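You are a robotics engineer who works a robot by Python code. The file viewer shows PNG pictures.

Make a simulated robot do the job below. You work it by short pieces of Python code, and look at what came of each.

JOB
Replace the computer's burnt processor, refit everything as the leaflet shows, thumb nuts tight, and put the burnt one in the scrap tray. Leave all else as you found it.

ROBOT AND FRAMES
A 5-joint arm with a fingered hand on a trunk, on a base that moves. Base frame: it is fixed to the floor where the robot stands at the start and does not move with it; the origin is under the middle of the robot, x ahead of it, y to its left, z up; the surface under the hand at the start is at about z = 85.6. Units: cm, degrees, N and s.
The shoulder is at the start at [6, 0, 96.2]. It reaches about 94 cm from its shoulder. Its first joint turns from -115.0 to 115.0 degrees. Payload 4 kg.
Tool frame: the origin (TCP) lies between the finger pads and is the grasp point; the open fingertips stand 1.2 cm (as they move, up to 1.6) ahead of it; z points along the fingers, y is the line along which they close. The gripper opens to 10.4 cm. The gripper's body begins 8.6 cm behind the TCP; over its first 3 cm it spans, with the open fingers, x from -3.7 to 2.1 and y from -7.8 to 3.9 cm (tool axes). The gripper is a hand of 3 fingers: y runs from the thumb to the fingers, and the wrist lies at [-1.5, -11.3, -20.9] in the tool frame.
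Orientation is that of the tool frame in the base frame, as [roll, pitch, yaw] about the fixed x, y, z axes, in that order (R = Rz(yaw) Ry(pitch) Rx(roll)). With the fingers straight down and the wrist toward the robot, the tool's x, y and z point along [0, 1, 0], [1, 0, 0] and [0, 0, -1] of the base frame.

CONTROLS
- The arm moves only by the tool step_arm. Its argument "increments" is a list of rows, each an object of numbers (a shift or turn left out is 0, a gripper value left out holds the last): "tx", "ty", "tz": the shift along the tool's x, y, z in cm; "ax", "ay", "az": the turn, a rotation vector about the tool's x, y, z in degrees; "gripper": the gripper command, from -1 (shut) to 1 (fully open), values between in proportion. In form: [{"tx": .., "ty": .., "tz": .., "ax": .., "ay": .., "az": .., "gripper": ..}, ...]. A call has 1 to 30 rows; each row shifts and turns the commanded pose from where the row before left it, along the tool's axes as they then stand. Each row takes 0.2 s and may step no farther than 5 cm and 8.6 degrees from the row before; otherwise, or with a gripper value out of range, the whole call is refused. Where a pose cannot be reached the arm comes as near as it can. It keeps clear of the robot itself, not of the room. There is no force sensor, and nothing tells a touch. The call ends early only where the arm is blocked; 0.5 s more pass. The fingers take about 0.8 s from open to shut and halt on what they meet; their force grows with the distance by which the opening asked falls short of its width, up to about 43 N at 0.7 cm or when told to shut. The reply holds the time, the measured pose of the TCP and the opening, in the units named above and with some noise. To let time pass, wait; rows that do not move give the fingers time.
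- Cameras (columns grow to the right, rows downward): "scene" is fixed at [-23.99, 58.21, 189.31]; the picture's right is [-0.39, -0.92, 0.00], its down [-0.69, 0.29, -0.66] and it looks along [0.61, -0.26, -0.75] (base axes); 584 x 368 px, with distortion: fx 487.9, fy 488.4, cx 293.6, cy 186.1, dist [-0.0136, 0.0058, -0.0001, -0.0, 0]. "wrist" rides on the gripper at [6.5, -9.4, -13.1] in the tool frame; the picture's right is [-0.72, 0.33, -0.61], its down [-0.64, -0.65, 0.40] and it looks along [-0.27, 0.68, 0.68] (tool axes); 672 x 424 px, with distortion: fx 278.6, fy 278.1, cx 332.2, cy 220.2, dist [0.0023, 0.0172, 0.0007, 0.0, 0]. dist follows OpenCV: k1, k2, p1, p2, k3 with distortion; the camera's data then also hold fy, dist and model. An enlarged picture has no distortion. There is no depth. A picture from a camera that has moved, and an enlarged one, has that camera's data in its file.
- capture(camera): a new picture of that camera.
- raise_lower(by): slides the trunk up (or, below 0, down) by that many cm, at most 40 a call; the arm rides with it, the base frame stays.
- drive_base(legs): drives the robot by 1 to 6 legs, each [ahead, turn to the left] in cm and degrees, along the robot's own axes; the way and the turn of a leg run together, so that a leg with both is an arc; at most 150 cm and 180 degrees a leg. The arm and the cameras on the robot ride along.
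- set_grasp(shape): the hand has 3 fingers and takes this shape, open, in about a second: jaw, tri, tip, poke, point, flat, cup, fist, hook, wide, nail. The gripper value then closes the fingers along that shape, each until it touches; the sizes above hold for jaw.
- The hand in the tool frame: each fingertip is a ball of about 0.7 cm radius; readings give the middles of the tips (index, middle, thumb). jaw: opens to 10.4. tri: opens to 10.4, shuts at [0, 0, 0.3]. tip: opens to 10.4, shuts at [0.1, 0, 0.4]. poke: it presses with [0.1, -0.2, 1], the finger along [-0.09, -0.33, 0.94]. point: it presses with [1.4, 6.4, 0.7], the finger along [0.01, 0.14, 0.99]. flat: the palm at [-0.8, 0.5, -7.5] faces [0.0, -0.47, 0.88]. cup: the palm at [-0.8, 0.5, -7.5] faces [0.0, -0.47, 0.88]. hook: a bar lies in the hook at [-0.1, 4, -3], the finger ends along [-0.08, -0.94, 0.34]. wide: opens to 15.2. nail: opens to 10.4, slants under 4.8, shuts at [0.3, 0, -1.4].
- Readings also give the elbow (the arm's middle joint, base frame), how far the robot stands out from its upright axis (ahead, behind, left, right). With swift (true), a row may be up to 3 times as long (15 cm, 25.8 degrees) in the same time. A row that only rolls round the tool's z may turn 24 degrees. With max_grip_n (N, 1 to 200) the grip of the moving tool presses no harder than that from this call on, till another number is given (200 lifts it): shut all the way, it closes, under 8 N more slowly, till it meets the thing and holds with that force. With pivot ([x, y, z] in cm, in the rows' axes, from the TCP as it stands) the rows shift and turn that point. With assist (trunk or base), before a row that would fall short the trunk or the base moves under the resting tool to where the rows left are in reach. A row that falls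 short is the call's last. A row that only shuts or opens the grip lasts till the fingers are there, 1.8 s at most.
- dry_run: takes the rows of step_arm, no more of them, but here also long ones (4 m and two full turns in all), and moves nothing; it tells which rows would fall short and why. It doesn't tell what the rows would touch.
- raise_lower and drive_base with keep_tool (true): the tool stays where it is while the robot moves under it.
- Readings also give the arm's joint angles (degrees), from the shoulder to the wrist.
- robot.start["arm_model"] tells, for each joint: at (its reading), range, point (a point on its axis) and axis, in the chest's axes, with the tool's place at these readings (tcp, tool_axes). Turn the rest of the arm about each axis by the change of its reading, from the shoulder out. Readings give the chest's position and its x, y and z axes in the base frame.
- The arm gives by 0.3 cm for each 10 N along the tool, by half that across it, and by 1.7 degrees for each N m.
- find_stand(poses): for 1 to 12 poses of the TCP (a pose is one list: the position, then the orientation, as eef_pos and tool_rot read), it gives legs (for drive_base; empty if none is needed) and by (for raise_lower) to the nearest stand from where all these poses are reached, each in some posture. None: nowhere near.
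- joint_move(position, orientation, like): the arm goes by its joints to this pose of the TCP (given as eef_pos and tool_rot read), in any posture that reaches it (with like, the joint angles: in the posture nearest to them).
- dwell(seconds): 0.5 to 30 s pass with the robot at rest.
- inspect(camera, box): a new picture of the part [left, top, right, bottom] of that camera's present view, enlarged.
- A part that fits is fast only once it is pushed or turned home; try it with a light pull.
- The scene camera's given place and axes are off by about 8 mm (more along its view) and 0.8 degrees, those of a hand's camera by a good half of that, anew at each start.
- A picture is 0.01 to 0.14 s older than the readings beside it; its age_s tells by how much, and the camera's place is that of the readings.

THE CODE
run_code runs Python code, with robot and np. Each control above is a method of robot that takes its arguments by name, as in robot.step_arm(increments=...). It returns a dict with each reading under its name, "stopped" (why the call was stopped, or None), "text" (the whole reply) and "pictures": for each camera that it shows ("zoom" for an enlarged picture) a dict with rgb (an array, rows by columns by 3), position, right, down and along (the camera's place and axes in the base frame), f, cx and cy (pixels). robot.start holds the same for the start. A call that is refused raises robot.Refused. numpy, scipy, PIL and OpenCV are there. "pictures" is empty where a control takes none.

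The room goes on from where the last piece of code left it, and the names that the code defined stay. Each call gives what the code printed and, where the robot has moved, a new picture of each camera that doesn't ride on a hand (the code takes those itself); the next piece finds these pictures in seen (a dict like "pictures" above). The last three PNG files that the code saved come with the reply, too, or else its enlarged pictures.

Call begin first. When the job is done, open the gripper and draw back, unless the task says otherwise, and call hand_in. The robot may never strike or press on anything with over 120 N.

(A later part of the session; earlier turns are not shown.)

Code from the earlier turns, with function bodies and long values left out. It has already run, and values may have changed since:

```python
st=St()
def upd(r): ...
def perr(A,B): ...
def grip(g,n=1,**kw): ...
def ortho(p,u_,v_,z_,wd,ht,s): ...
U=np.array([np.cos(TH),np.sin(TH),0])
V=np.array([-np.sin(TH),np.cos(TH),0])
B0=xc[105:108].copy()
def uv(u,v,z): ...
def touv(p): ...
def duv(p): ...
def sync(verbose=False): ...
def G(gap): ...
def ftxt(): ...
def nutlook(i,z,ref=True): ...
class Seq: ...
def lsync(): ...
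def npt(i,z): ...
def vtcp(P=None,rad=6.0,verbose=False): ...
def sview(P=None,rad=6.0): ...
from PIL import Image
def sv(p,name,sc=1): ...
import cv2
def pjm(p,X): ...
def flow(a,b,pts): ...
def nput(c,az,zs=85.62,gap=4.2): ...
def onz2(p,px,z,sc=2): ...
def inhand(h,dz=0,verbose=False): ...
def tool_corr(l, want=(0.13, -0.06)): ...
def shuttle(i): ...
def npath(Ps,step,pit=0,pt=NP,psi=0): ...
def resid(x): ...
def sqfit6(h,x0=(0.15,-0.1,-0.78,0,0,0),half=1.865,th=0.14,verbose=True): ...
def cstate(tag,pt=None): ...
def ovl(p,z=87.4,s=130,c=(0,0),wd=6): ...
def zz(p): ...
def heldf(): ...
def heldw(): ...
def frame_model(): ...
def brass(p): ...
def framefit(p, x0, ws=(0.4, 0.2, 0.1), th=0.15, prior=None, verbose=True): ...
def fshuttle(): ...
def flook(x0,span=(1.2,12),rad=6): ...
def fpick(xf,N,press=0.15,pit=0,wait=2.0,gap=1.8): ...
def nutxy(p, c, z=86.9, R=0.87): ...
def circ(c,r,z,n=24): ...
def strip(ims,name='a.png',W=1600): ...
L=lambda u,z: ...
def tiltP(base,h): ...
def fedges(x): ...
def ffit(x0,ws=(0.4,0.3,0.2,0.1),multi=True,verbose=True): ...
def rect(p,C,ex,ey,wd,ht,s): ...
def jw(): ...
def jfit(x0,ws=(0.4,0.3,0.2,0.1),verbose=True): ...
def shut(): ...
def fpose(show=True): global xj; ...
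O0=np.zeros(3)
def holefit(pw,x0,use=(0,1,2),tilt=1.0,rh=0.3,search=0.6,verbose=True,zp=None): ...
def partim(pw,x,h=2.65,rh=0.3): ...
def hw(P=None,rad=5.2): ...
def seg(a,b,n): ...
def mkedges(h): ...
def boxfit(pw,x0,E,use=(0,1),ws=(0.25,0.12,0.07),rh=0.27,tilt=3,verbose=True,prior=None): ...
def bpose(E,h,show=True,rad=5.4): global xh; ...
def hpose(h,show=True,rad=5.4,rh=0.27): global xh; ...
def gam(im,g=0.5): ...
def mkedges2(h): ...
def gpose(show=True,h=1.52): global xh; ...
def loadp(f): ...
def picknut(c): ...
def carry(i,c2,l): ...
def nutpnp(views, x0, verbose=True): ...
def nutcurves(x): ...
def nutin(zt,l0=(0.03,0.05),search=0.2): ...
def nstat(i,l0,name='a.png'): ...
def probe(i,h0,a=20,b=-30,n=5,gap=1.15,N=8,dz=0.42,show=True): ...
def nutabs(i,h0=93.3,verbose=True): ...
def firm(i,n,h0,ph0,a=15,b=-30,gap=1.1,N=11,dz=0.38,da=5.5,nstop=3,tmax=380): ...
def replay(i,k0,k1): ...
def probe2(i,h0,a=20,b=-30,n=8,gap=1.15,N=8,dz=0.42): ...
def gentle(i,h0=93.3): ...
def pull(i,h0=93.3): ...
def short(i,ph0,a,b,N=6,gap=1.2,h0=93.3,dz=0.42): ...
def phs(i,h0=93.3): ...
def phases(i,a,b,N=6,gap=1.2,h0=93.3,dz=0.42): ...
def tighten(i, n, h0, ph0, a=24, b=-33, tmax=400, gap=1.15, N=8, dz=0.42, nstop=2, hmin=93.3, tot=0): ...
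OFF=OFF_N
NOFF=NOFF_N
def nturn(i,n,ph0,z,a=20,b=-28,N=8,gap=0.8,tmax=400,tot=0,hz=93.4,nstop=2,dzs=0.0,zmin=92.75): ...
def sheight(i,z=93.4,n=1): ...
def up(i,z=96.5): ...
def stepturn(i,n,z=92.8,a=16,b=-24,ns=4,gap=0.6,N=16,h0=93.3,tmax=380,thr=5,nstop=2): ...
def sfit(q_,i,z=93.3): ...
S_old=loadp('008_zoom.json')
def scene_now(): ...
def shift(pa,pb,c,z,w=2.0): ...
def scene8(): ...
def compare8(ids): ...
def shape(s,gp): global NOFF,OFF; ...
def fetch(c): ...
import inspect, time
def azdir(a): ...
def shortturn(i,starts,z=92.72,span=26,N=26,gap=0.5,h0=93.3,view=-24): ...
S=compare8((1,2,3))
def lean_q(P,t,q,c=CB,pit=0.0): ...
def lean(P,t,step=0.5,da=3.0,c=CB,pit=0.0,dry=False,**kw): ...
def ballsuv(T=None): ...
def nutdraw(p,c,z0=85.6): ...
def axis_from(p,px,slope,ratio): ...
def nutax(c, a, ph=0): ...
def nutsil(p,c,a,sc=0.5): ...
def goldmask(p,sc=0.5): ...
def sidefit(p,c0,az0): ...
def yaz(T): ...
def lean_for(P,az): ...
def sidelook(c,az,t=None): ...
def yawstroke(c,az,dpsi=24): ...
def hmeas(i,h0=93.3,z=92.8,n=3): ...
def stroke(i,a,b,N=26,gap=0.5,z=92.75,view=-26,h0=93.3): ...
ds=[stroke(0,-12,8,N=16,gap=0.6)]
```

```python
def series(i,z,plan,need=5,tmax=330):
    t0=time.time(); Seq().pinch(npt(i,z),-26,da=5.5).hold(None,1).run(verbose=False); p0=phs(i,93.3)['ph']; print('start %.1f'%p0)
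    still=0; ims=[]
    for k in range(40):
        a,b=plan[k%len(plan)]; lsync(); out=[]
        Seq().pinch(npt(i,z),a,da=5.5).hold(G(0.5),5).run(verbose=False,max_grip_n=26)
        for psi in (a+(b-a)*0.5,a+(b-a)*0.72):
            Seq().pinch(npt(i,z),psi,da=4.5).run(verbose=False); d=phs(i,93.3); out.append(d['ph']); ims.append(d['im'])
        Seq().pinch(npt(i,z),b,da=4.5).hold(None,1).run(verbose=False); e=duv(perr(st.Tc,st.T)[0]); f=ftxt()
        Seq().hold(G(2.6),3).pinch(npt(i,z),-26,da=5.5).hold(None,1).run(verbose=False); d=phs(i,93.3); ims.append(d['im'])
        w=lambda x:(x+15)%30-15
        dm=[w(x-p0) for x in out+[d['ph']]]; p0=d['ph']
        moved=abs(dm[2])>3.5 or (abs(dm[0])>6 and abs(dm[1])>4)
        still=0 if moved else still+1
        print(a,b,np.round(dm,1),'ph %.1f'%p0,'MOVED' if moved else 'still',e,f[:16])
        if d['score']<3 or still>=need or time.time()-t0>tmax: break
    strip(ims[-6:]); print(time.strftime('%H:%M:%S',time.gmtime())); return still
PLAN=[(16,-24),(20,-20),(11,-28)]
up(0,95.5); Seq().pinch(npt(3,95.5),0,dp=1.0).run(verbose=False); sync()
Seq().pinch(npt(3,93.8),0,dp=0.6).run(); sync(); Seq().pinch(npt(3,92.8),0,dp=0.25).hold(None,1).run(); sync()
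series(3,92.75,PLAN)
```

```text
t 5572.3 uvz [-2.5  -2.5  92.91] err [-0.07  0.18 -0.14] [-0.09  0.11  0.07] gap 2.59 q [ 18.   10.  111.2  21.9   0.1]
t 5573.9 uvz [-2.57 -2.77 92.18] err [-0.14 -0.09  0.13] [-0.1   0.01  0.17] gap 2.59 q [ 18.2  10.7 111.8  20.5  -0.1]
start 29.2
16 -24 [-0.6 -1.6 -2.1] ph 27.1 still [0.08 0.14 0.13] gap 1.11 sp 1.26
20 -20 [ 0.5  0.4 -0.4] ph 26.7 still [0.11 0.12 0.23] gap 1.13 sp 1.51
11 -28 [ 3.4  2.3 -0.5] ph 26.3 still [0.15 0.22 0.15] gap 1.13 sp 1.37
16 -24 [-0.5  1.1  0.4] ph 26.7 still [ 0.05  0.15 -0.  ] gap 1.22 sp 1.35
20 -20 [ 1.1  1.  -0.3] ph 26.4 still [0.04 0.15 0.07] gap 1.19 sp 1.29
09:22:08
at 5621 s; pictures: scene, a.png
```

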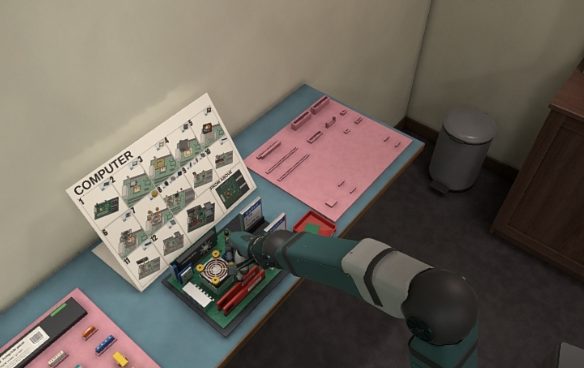

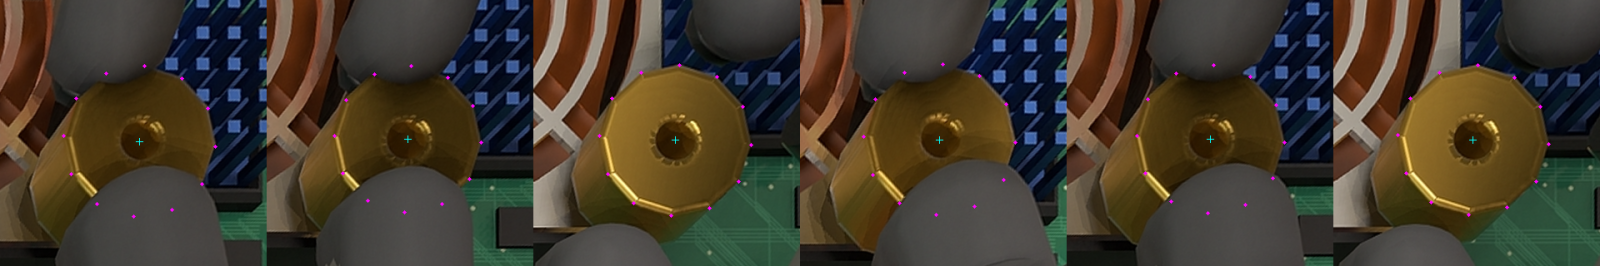

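```python
up(3,96.0); PITCH=-4.5
Seq().pinch(npt(3,96.3),0,dp=0.1).pinch(npt(2,96.3),0,dp=1.0).run(verbose=False); sync(); print(duv(st.Tc[:3,1]))
Seq().pinch(npt(2,93.8),0,dp=0.6).run(); sync(); Seq().pinch(npt(2,92.8),0,dp=0.2).hold(None,1).run(); sync()
series(2,92.72,PLAN)
```

```text
[ 1.   -0.05 -0.08]
t 5627.3 uvz [ 2.29 -2.54 93.11] err [-0.22  0.15  0.06] [ 0.2  -0.01 -0.26] gap 2.62 q [17.8 19.5 96.4 31.6  0.3]
t 5628.7 uvz [ 2.42 -2.72 91.94] err [-0.09 -0.04 -0.11] [ 0.19 -0.11 -0.25] gap 2.62 q [17.9 20.4 97.1 30.   0.3]
start 18.8
16 -24 [-0.8 -0.3  0.3] ph 19.1 still [0.08 0.24 0.14] gap 1.22 sp 1.37
20 -20 [ 0.1 -0.1  0.3] ph 19.4 still [0.47 0.33 0.04] gap 0.21 sp 0.07
11 -28 [ 1.1  1.2 -0.2] ph 19.2 still [ 0.54  0.46 -0.05] gap 0.21 sp -0.0
16 -24 [-0.5  0.8 -0.4] ph 18.8 still [0.11 0.5  0.16] gap 0.95 sp 1.25
20 -20 [-0.4 -0.4 -0.4] ph 18.4 still [0.03 0.47 0.11] gap 0.99 sp 1.16
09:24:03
at 5677 s; pictures: scene, a.png
```

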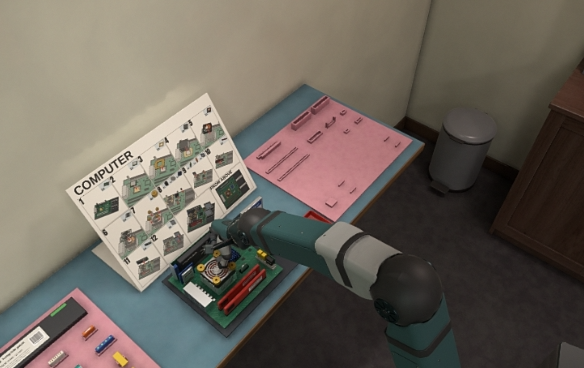

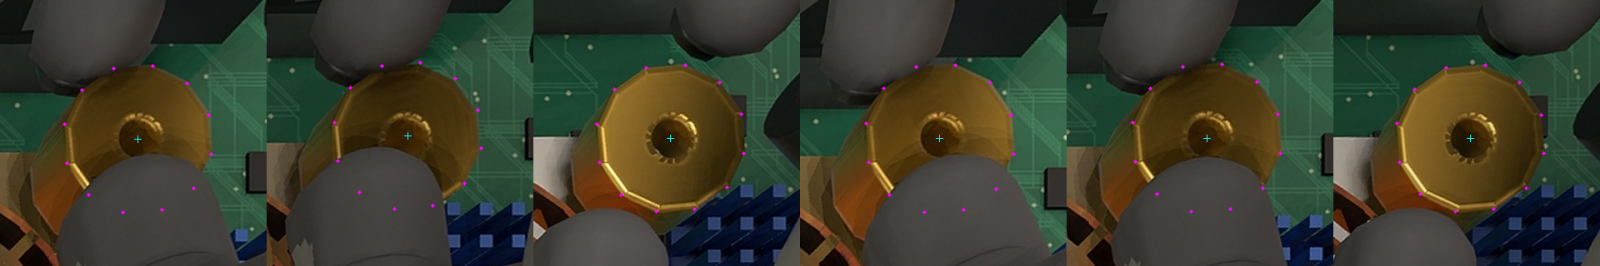

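```python
up(2,96.3); Seq().pinch(npt(1,96.3),0,dp=1.0).run(verbose=False); sync()
p=vtcp(); print('vision-commanded',(touv(p['Tv'][:3,3])-touv(st.Tc[:3,3])).round(2),p['nlm'])
Seq().pinch(npt(1,93.8),0,dp=0.6).run(); sync(); Seq().pinch(npt(1,92.8),0,dp=0.2).hold(None,1).run(); sync()
series(1,92.75,[(16,-24),(19,-19),(12,-24)])
```

```text
vision-commanded [ 0.1   0.28 -0.05] 7
t 5682.3 uvz [ 2.59  2.3  92.97] err [ 0.06 -0.02 -0.08] [-0.1 -0.   0.1] gap 2.66 q [13.  20.  95.9 31.6 -0.2]
t 5683.6 uvz [ 2.56  2.36 92.13] err [0.03 0.04 0.08] [-0.1  -0.1   0.08] gap 2.65 q [12.9 20.5 96.9 30.  -0.1]
start 23.4
16 -24 [-1.5  0.5 -1.6] ph 21.8 still [0.16 0.39 0.14] gap 0.87 sp 1.15
19 -19 [  0.4  -6.5 -12.9] ph 8.8 MOVED [0.01 0.34 0.32] gap 1.24 sp 1.35
12 -24 [ -0.9  -0.3 -13.8] ph 25.0 MOVED [0.02 0.16 0.18] gap 0.92 sp 1.35
16 -24 [13.1 -0.6 -9.2] ph 15.8 MOVED [0.19 0.11 0.33] gap 0.91 sp 1.32
19 -19 [-1.7 -1.8 -3.1] ph 12.8 still [0.01 0.49 0.18] gap 0.96 sp 1.26
12 -24 [-0.9 -3.  -0.8] ph 11.9 still [-0.03  0.28  0.16] gap 0.87 sp 1.20
16 -24 [13.4 -2.  -1.3] ph 10.6 still [-0.1   0.24  0.01] gap 1.17 sp 1.15
19 -19 [1.2 0.1 0.9] ph 11.5 still [0.05 0.3  0.23] gap 0.91 sp 1.20
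12 -24 [-1.1 -0.5 -2.2] ph 9.4 still [0.   0.19 0.28] gap 1.09 sp 1.32
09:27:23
at 5767 s; pictures: scene, a.png
```

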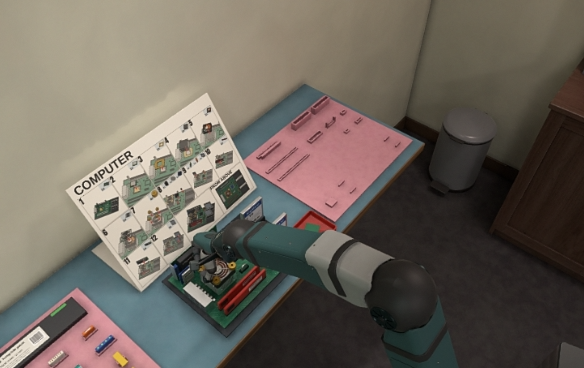

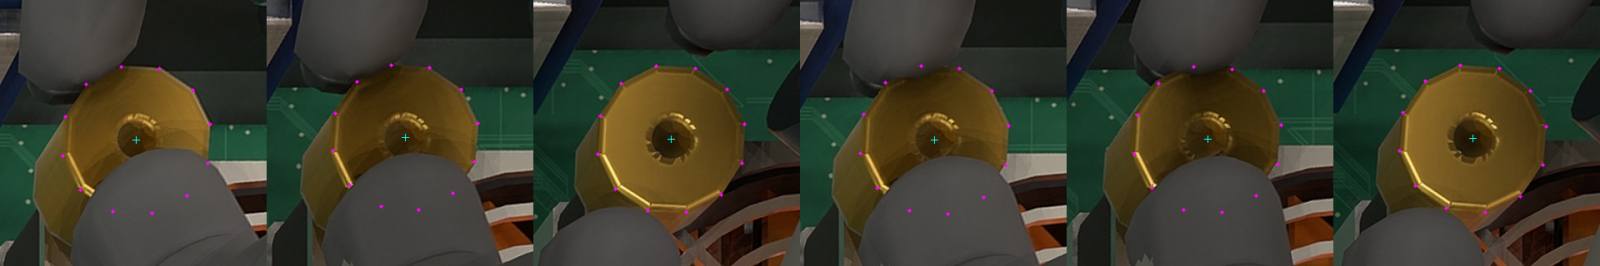

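```python
up(1,97.5)
for k in range(2):
    p=vtcp(); print('vision-commanded',(touv(p['Tv'][:3,3])-touv(st.Tc[:3,3])).round(2),'read-comm',(touv(st.T[:3,3])-touv(st.Tc[:3,3])).round(2),p['nlm'])
PITCH=0.0; Seq().pinch(npt(1,99.0),0,dp=0.5).run(verbose=False); sync()
npath([(0,-10,101)],2.5,pt=OFF); sync()
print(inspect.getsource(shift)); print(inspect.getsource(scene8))
S=scene8()
for c,z in (((1,4.6),88),((5.3,3.5),90),((0,-6.5),88.6),((-3.5,-5.5),87.5),((6.85,-2),91),((-7,-6),90),((-7,3),90),((0,0),92)): print(c,shift(S_old,S,c,z,2.4))
strip([S_old,S])
```

```text
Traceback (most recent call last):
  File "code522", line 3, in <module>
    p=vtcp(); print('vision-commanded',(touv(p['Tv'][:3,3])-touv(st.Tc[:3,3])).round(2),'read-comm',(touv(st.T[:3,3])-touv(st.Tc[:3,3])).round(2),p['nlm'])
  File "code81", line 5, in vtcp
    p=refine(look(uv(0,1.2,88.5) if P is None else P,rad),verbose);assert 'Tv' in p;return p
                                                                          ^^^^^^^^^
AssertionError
at 5770 s; pictures: scene, 8256_zoom.png
```

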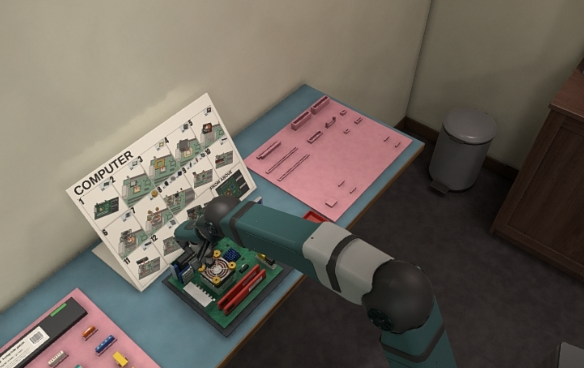

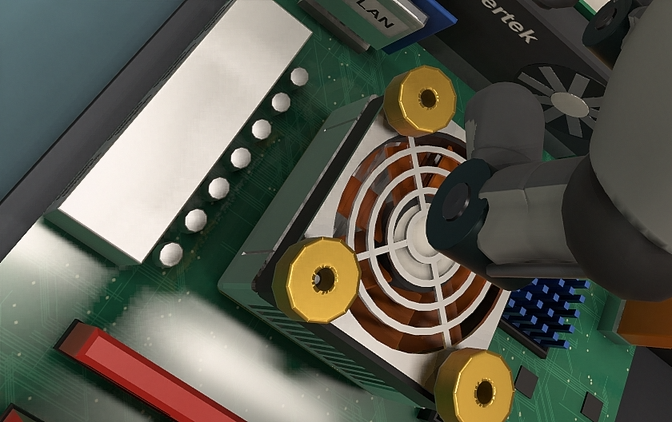

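```python
PITCH=0.0; Seq().pinch(npt(1,99.0),0,dp=0.5).run(verbose=False); sync()
npath([(0,-10,101)],2.5,pt=OFF); sync()
S=scene8()
for c,z in (((1,4.6),88),((5.3,3.5),90),((0,-6.5),88.6),((-3.5,-5.5),87.5),((6.85,-2),91),((-7,-6),90),((-7,3),90),((0,0),92)): print(c,shift(S_old,S,c,z,2.4))
strip([S_old,S])
```

```text
t 5772.4 uvz [  0.14 -10.1  100.34] err [0.1  0.09 0.09] [ 0.07 -0.15 -0.02] gap 2.68 q [25.6 11.2 97.3 34.3  0.1]
2609.1 667.2 -233.3
(1, 4.6) [-0.17 -0.28  0.85]
(5.3, 3.5) [-0.18 -0.27  0.88]
(0, -6.5) [-0.17 -0.27  0.66]
(-3.5, -5.5) [-0.17 -0.28  0.4 ]
(6.85, -2) [-0.18 -0.25  0.52]
(-7, -6) [-0.17 -0.28  0.73]
(-7, 3) [-0.17 -0.38  0.59]
(0, 0) [-0.1  -0.21  0.64]
at 5772 s; pictures: scene, a.png
```

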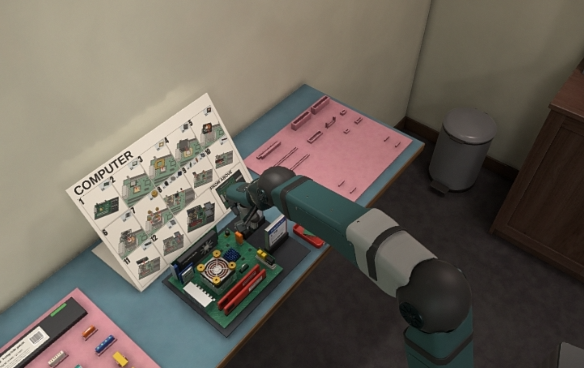

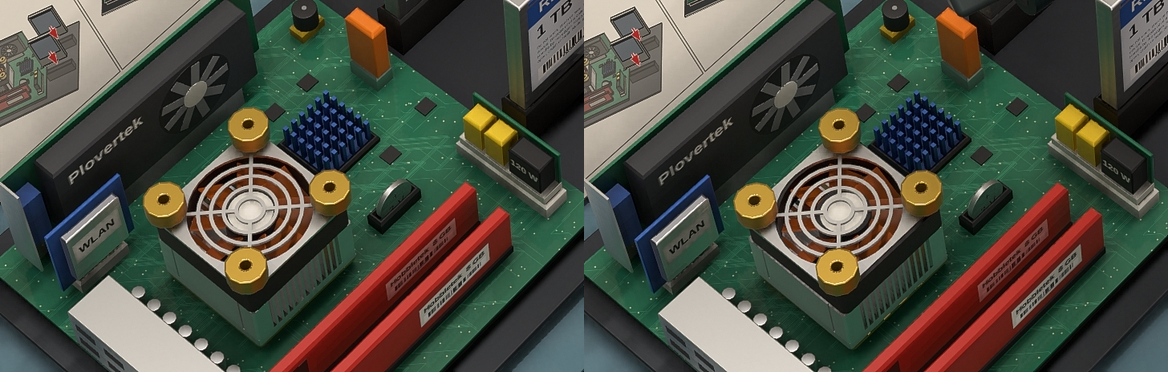

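```python
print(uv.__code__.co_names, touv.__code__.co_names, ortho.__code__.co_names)
print(uv(0,0,0), O0)
def crop(p,P,r):
    c=pjm(p,P)[0]; x0=int(c[0]-r); y0=int(c[1]-r*0.9); im=np.asarray(p['rgb'])[max(y0,0):y0+int(1.8*r),max(x0,0):x0+2*r]
    return cv2.resize(im,None,fx=3,fy=3,interpolation=cv2.INTER_CUBIC)
a=crop(S_old,uv(0,0,90.5),140); b=crop(S,uv(-0.17,-0.28,90.5),140); h=min(a.shape[0],b.shape[0])
Image.fromarray(np.hstack([a[:h],b[:h]])).save('a.png')
```

```text
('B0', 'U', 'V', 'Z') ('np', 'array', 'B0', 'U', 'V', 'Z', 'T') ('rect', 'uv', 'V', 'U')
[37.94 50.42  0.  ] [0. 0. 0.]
at 5772 s; pictures: a.png
```

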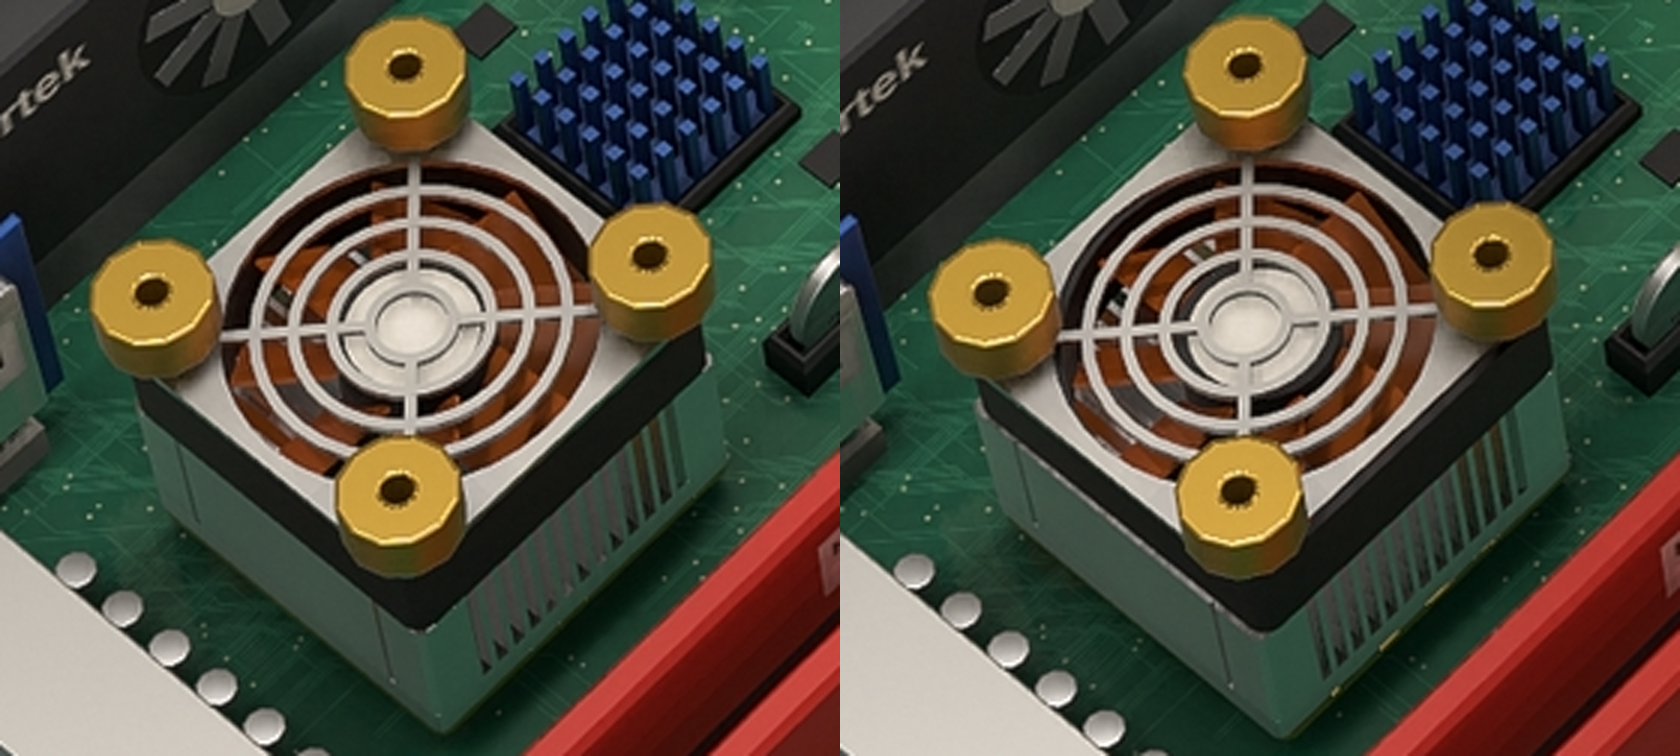

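```python
B0_orig=np.array(B0).copy()
B0=B0_orig+U*(-0.15)+V*(-0.30)
sync(); npath([(2.5,0,100),(2.5,2.4,97.5)],2.0,pt=OFF); sync(); PITCH=-4.5
Seq().pinch(npt(1,96.3),0,dp=0.4).hold(None,1).run(verbose=False); sync()
def voff():
    try:
        p=vtcp(); e=(touv(p['Tv'][:3,3])-touv(st.Tc[:3,3])); print('vision-commanded',e.round(2),'read-comm',(touv(st.T[:3,3])-touv(st.Tc[:3,3])).round(2),p['nlm']); return e
    except AssertionError: print('no landmark match')
voff()
Seq().pinch(npt(1,93.8),0,dp=0.6).run(); sync(); Seq().pinch(npt(1,92.8),0,dp=0.2).hold(None,1).run(); sync()
series(1,92.75,[(16,-24),(19,-19),(12,-24)],tmax=280)
```

```text
t 5774.4 uvz [ 2.4   2.07 96.8 ] err [-0.18 -0.15  0.05] [0.1  0.04 0.  ] gap 2.68 q [13.3 15.4 97.3 30.3  0.1]
vision-commanded [0.02 0.   0.13] read-comm [0.1  0.05 0.14] 7
t 5776.9 uvz [ 2.52  2.29 93.11] err [-0.01 -0.03  0.06] [ 0.1   0.   -0.31] gap 2.68 q [13.2 19.7 96.3 31.5  0.3]
t 5778.1 uvz [ 2.6   2.41 92.13] err [0.07 0.09 0.08] [ 0.1  -0.1  -0.31] gap 2.68 q [13.2 20.3 97.1 30.   0.3]
start 9.3
16 -24 [-0.8  5.   0.3] ph 9.7 still [-0.01  0.12  0.19] gap 1.23 sp 1.35
19 -19 [ 0.   0.3 -0.4] ph 9.3 still [0.14 0.12 0.3 ] gap 1.11 sp 1.30
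12 -24 [-1.7  0.8 -1.7] ph 7.6 still [0.11 0.1  0.08] gap 1.07 sp 1.34
16 -24 [ 0.7  0.5 -0.8] ph 6.8 still [0.01 0.14 0.23] gap 1.13 sp 1.31
19 -19 [ 0.8  2.7 -0.3] ph 6.6 still [0.14 0.06 0.11] gap 1.06 sp 1.30
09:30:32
at 5824 s; pictures: scene, a.png
```

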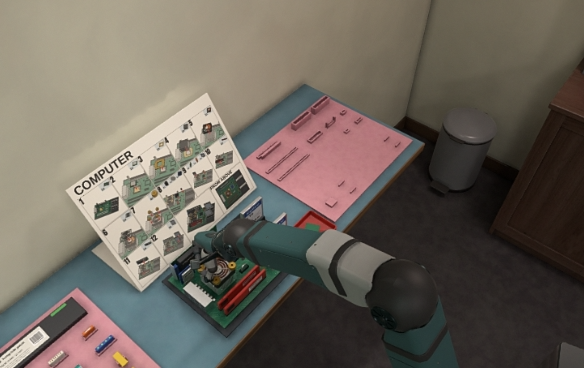

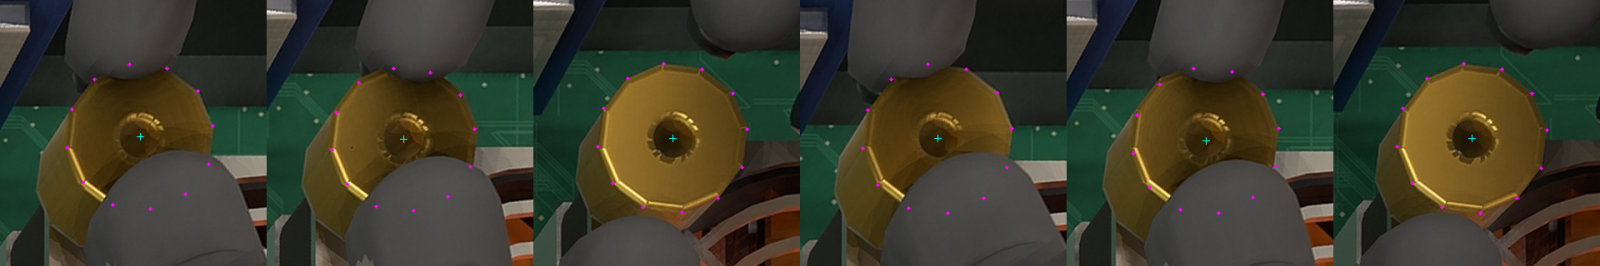

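```python
up(1,96.3); voff(); Seq().pinch(npt(2,96.3),0,dp=1.0).run(verbose=False); sync()
Seq().pinch(npt(2,93.8),0,dp=0.6).run(); sync(); Seq().pinch(npt(2,92.8),0,dp=0.2).hold(None,1).run(); sync()
series(2,92.75,[(16,-24),(19,-19),(12,-24)],need=4,tmax=280)
```

```text
vision-commanded [ 0.03 -0.02 -0.09] read-comm [0.04 0.08 0.  ] 7
t 5829.3 uvz [ 2.55 -2.8  93.08] err [ 0.03 -0.11  0.03] [-0.19  0.11  0.22] gap 2.6 q [18.2 19.7 96.3 31.6 -0.3]
t 5831.2 uvz [ 2.58 -2.7  92.03] err [ 0.07 -0.02 -0.02] [-0.2   0.01  0.22] gap 2.6 q [18.2 20.2 97.2 30.1 -0.3]
start 19.0
16 -24 [-0.6  1.3 -0.6] ph 18.4 still [0.02 0.2  0.25] gap 1.07 sp 1.30
19 -19 [-0.9  1.3  0.5] ph 18.9 still [ 0.05  0.13 -0.01] gap 1.24 sp 1.32
12 -24 [-0.6 -0.1  0.4] ph 19.4 still [0.1  0.14 0.09] gap 1.22 sp 1.29
16 -24 [-1.3 -1.2 -0.9] ph 18.5 still [-0.02 -0.03  0.05] gap 1.07 sp 1.37
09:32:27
at 5868 s; pictures: scene, a.png
```

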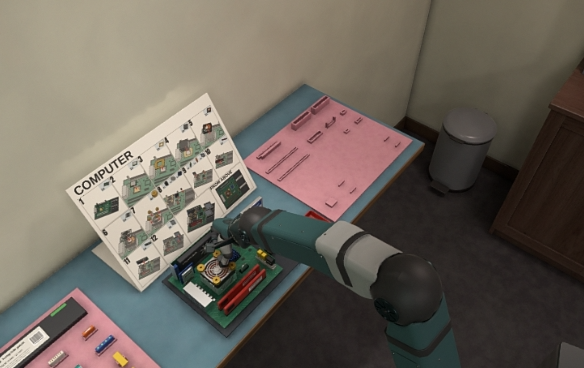

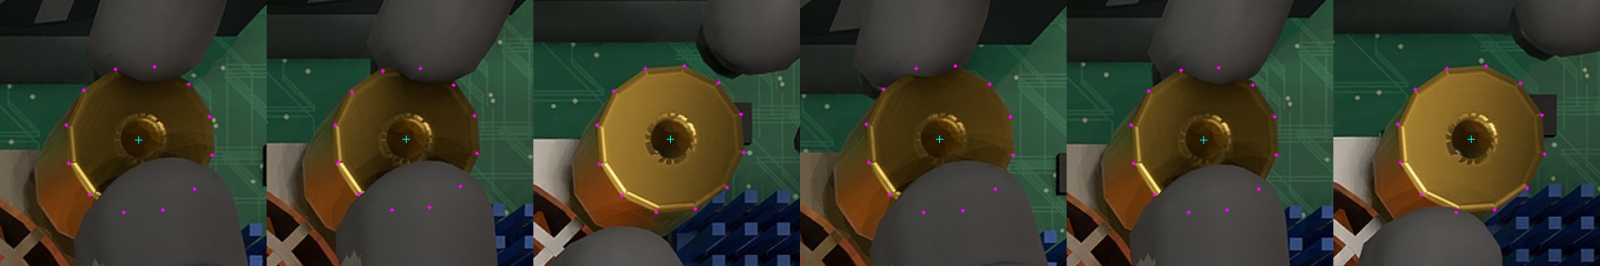

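```python
up(2,97.5); PITCH=0.0; Seq().pinch(npt(2,99.0),0,dp=0.5).run(verbose=False); sync()
npath([(0,-12,102)],2.5,pt=OFF); sync()
B0_new=np.array(B0).copy(); B0=B0_orig
for k in range(2): S=compare8((0,1,2,3))
B0=B0_new
strip([S_old,S])
```

```text
t 5873.3 uvz [  0.06 -12.25 101.11] err [ 0.02 -0.06 -0.14] [-0.03 -0.12 -0.03] gap 2.66 q [28.  11.3 95.8 35.7  0. ]
2609.1 667.2 -233.3
[[-0.182, -0.269, 0.765], [-0.183, -0.266, 0.868], [-0.172, -0.265, 0.678], [-0.167, -0.279, 0.367], [-0.181, -0.247, 0.52], [-0.166, -0.271, 0.7]]
nut 0 old h 93.366 new h 93.366 diff 0.000 lat 0.01 ph 10 sc 5.2
nut 1 old h 93.396 new h 93.379 diff -0.017 lat 0.03 ph 7 sc 5.0
nut 2 old h 93.432 new h 93.423 diff -0.009 lat 0.00 ph 20 sc 5.1
nut 3 old h 93.416 new h 93.434 diff 0.018 lat 0.03 ph 27 sc 5.1
grille [0.08 0.06 0.61]
2609.1 667.2 -233.3
[[-0.183, -0.269, 0.774], [-0.182, -0.266, 0.881], [-0.171, -0.265, 0.672], [-0.168, -0.279, 0.385], [-0.181, -0.246, 0.514], [-0.167, -0.273, 0.703]]
nut 0 old h 93.366 new h 93.365 diff -0.000 lat 0.01 ph 10 sc 5.2
nut 1 old h 93.396 new h 93.376 diff -0.020 lat 0.03 ph 7 sc 5.0
nut 2 old h 93.432 new h 93.422 diff -0.010 lat 0.00 ph 20 sc 5.1
nut 3 old h 93.416 new h 93.433 diff 0.017 lat 0.03 ph 27 sc 5.1
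grille [0.08 0.06 0.62]
at 5873 s; pictures: scene, a.png
```

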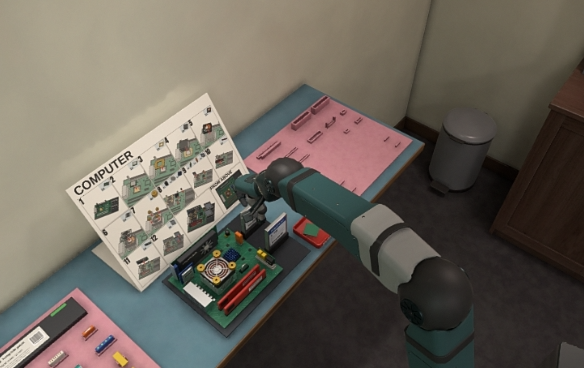

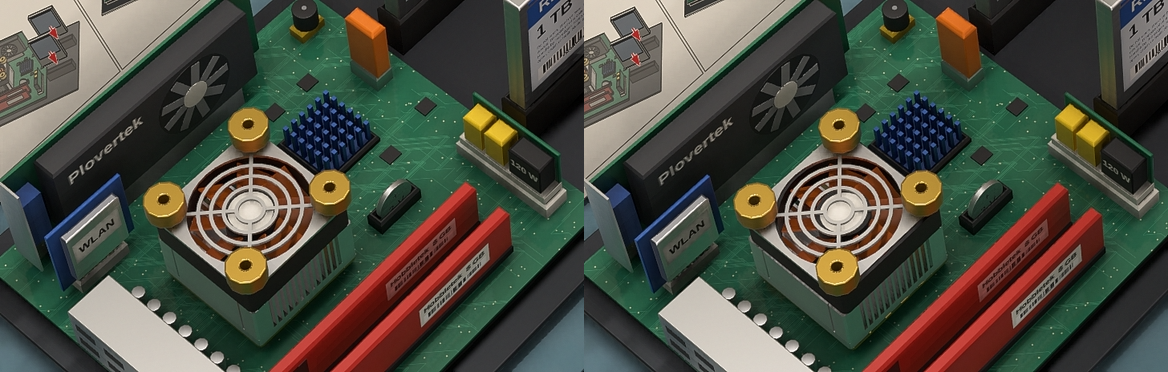

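```python
sync(); npath([(-2.5,-4,100),(-2.5,-2.6,97.0)],2.0,pt=OFF); sync(); PITCH=-2.0
Seq().pinch(npt(3,96.0),0,dp=0.4).hold(None,1).run(verbose=False); sync()
Seq().pinch(npt(3,93.8),0,dp=0.6).run(); sync(); Seq().pinch(npt(3,92.8),0,dp=0.2).hold(None,1).run(); sync()
NOFF_keep=np.array(NOFF).copy(); NOFF=NOFF_keep+np.array([0.05,0.22])
try: series(3,92.75,[(19,-19),(12,-24),(16,-24)],need=6,tmax=300)
finally: NOFF=NOFF_keep
```

```text
t 5875.2 uvz [-2.38 -2.5  96.25] err [ 0.05  0.28 -0.  ] [ 0.09 -0.15 -0.  ] gap 2.66 q [ 18.4   7.6 108.4  26.8   0.1]
t 5877.3 uvz [-2.58 -2.68 93.  ] err [-0.13  0.   -0.05] [-0.01 -0.1  -0.21] gap 2.66 q [ 18.4  10.6 109.7  24.6   0.1]
t 5878.8 uvz [-2.26 -2.65 92.13] err [0.2  0.03 0.08] [-0.02 -0.4  -0.2 ] gap 2.67 q [ 18.4  11.3 110.3  23.    0.1]
start 26.4
19 -19 [0.9 1.  3.3] ph 29.6 still [0.61 0.38 0.08] gap 0.29 sp -0.2
12 -24 [ -2.4 -10.7  -0.1] ph 29.5 still [ 0.52  0.43 -0.02] gap 0.19 sp 0.12
16 -24 [-1.8 -0.4 -2.6] ph 26.9 still [0.03 0.19 0.25] gap 1.12 sp 1.32
19 -19 [1.8 0.4 2.1] ph 28.9 still [ 0.43  0.38 -0.02] gap 0.41 sp -0.1
12 -24 [-1.1 -1.  -0.2] ph 28.8 still [0.15 0.51 0.26] gap 0.76 sp 1.11
16 -24 [-0.8 -0.3  0.3] ph 29.0 still [-0.11  0.36  0.22] gap 1.09 sp 1.04
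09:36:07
at 5936 s; pictures: scene, a.png
```

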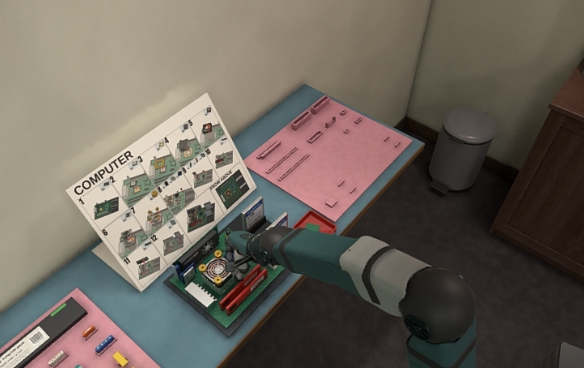

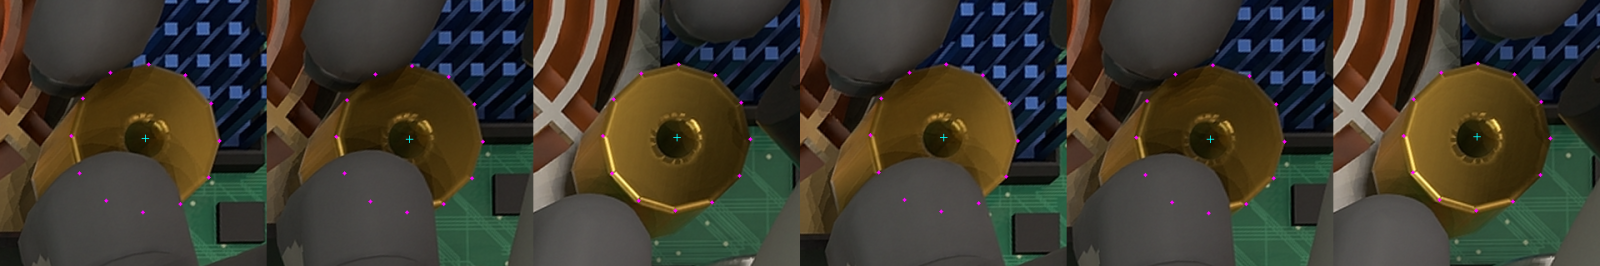

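```python
up(3,97.5); PITCH=0.0; Seq().pinch(npt(3,99.0),0,dp=0.5).run(verbose=False); sync()
npath([(0,-12,102)],2.5,pt=OFF); sync()
B0=B0_orig; S=scene8()
def shift2(c,z,w=3.0,g=(0,0)):
    A=ortho(S_old,c[0],c[1],z,w,w,60).astype(np.float32).mean(2); B=ortho(S,c[0]+g[0],c[1]+g[1],z,w,w,60).astype(np.float32).mean(2)
    (dx,dy),r=cv2.phaseCorrelate(A,B,cv2.createHanningWindow(A.shape[::-1],cv2.CV_32F)); return np.round([-dy/60+g[0],-dx/60+g[1],r],3)
for c,z in (((1,4.6),88),((5.3,3.5),90),((0,-6.5),88.6),((6.85,-2),91),((-7,-6),90),((-5.3,-2),89.5),((-2.5,-2.5),93.3),((2.5,2.5),93.3),((-2.5,2.5),93.3),((2.5,-2.5),93.3)): print(c,shift2(c,z,g=(-0.3,-0.5)))
B0=B0_new
strip([S_old,S])
```

```text
t 5941.2 uvz [  0.09 -12.24 101.23] err [ 0.05 -0.05 -0.02] [0.09 0.36 0.26] gap 2.62 q [28.  11.5 95.2 36.5 -0.2]
2609.1 667.2 -233.3
(1, 4.6) [-0.49 -0.51  0.88]
(5.3, 3.5) [-0.5  -0.44  0.66]
(0, -6.5) [-0.37 -0.49  0.89]
(6.85, -2) [-0.43 -0.44  0.59]
(-7, -6) [-0.39 -0.54  0.72]
(-5.3, -2) [-0.42 -0.52  0.6 ]
(-2.5, -2.5) [-0.42 -0.53  0.69]
(2.5, 2.5) [-0.48 -0.47  0.68]
(-2.5, 2.5) [-0.47 -0.52  0.54]
(2.5, -2.5) [-0.43 -0.47  0.71]
at 5941 s; pictures: scene, a.png
```

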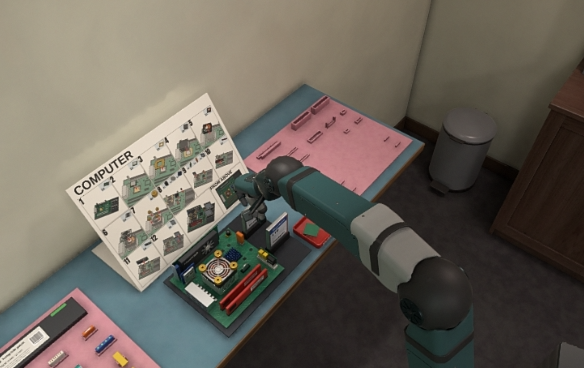

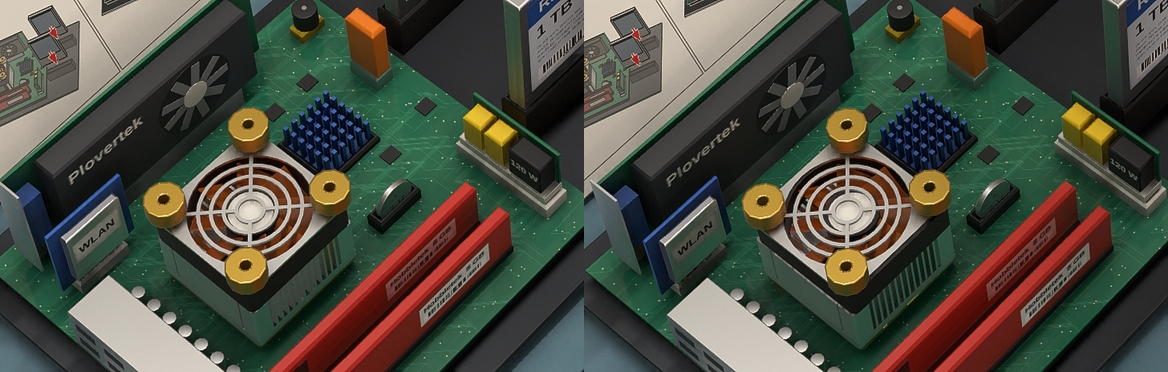

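```python
B0=B0_orig+U*(-0.40)+V*(-0.53)
sync(); npath([(-2.5,-4,100),(-2.5,-2.6,97.0)],2.0,pt=OFF); sync(); PITCH=0.0
Seq().pinch(npt(3,96.0),0,dp=0.4).hold(None,1).run(verbose=False); sync()
Seq().pinch(npt(3,93.8),0,dp=0.6).run(); sync(); Seq().pinch(npt(3,92.8),0,dp=0.2).hold(None,1).run(); sync()
series(3,92.78,[(16,-24),(19,-19),(16,-24)],need=3,tmax=200)
```

```text
t 5943.5 uvz [-2.35 -2.9  96.14] err [ 0.08 -0.12 -0.11] [-0.01 -0.14 -0.2 ] gap 2.62 q [ 19.    7.3 109.   26.5   0. ]
t 5945.8 uvz [-2.55 -2.72 92.95] err [-0.12 -0.03 -0.1 ] [ 0.   -0.   -0.11] gap 2.62 q [ 18.8   9.3 112.1  21.4   0.1]
t 5947.1 uvz [-2.53 -2.68 92.01] err [-0.1   0.01 -0.04] [ 0.   -0.   -0.11] gap 2.62 q [ 18.8  10.1 112.7  20.1   0.2]
start 27.1
16 -24 [ 1.   0.5 -0.4] ph 26.7 still [0.02 0.25 0.22] gap 1.10 sp 1.32
19 -19 [0.1 3.  1.4] ph 28.0 still [0.17 0.21 0.28] gap 1.19 sp 1.27
16 -24 [ 0.3 -0.4  0. ] ph 28.1 still [0.09 0.2  0.22] gap 1.20 sp 1.36
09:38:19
at 5976 s; pictures: scene, a.png
```

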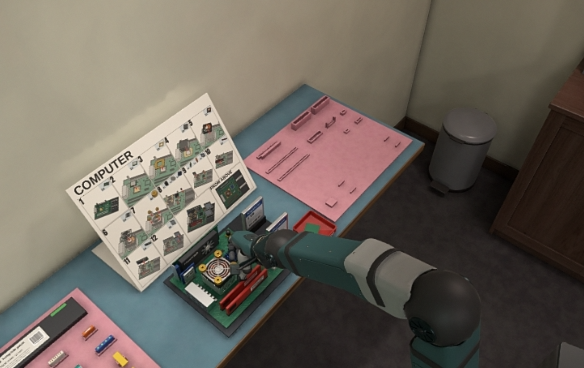

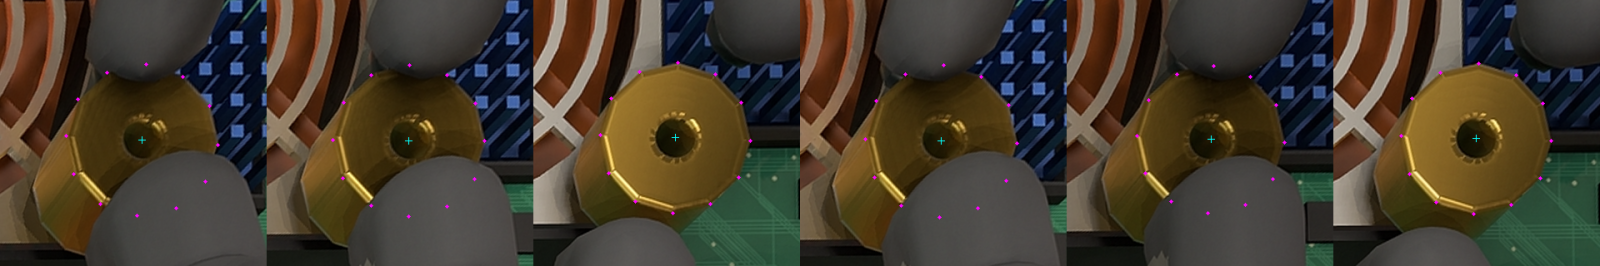

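```python
up(3,98.0); npath([(-4,-4,104),(-9,-12,110)],2.5,pt=OFF); sync()
r=robot.set_grasp(shape='jaw'); upd(r); st.g=1.0; sync(); grip(1.0,3,max_grip_n=200); sync()
npath([(-14,-40,112)],3.0,pt=(0,0,0)); sync(); print(ftxt())
full=robot.capture(camera='scene')['pictures']['scene']
b1=robot.inspect(camera='scene',box=[150,185,350,345])['pictures']['zoom']
b2=robot.inspect(camera='scene',box=[60,90,270,295])['pictures']['zoom']
b3=sview(uv(-7.4,-26.9,86.5),6)
Image.fromarray(np.hstack([np.asarray(robot.start['pictures']['scene']['rgb']),np.asarray(full['rgb'])])).save('c.png')
strip([b1,b3],'b.png'); sv(b2,'a.png',2)
```

```text
t 5980.5 uvz [ -9.05 -11.99 109.48] err [-0.08  0.21  0.23] [ 0.04 -0.21  0.03] gap 2.6 q [ 30.6  -5.4 101.7  46.4   0.2]
t 5982.2 uvz [ -9.07 -12.02 109.47] err [-0.23  0.25  0.19] [ 0.02 -0.22  0.02] gap 9.77 q [ 30.6  -5.3 101.7  46.4   0.1]
t 5986.8 uvz [-14.11 -40.22 111.88] err [-0.11 -0.22 -0.12] [0.05 0.06 0.01] gap 9.77 q [60.2 11.2 78.1 53.5 -0.2]
gap 9.77 sp 10.19 [0.54 5.54 0.42][-0.03 -6.03  0.16]
at 5990 s; pictures: scene, c.png, b.png, a.png
```

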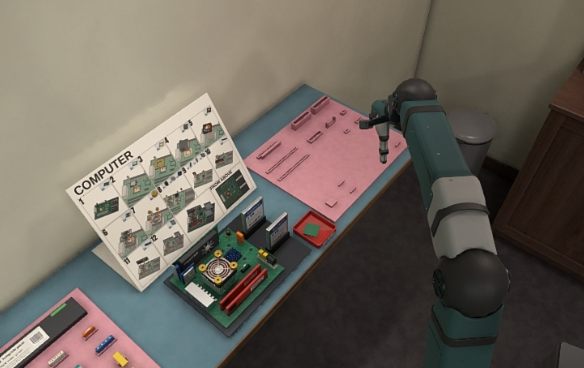

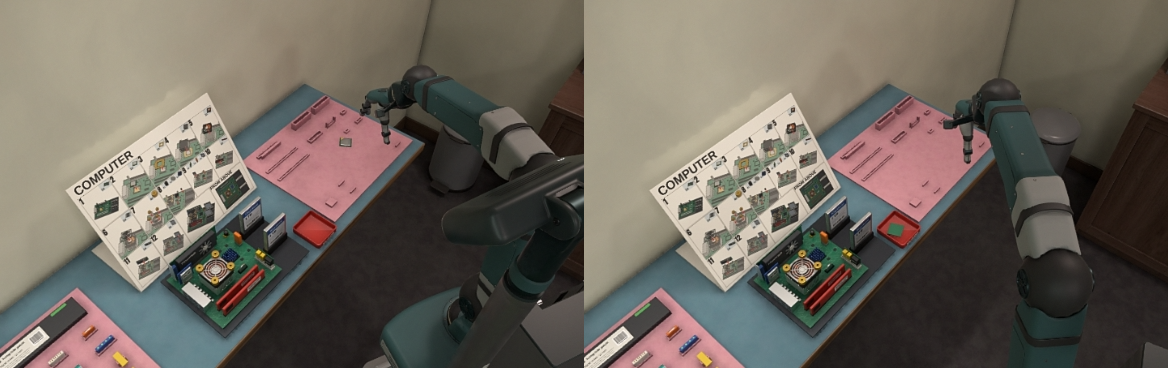

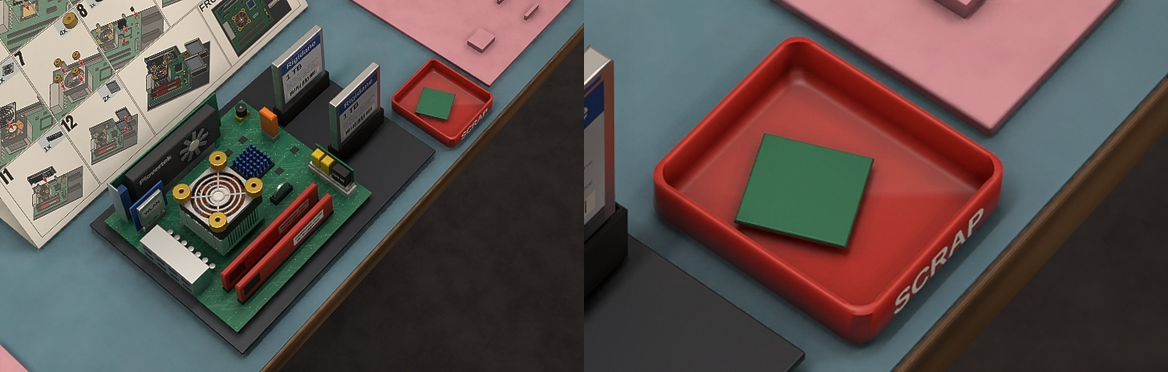

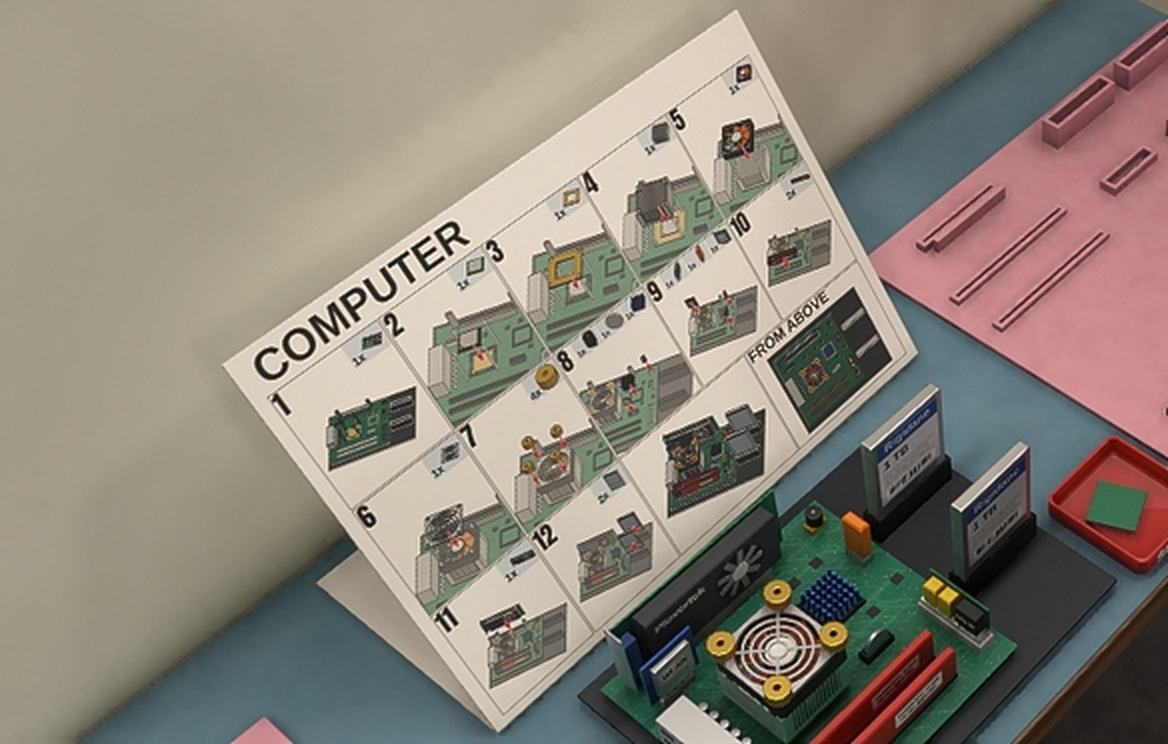

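Request:
hand_in()

```text
Handed in.
```

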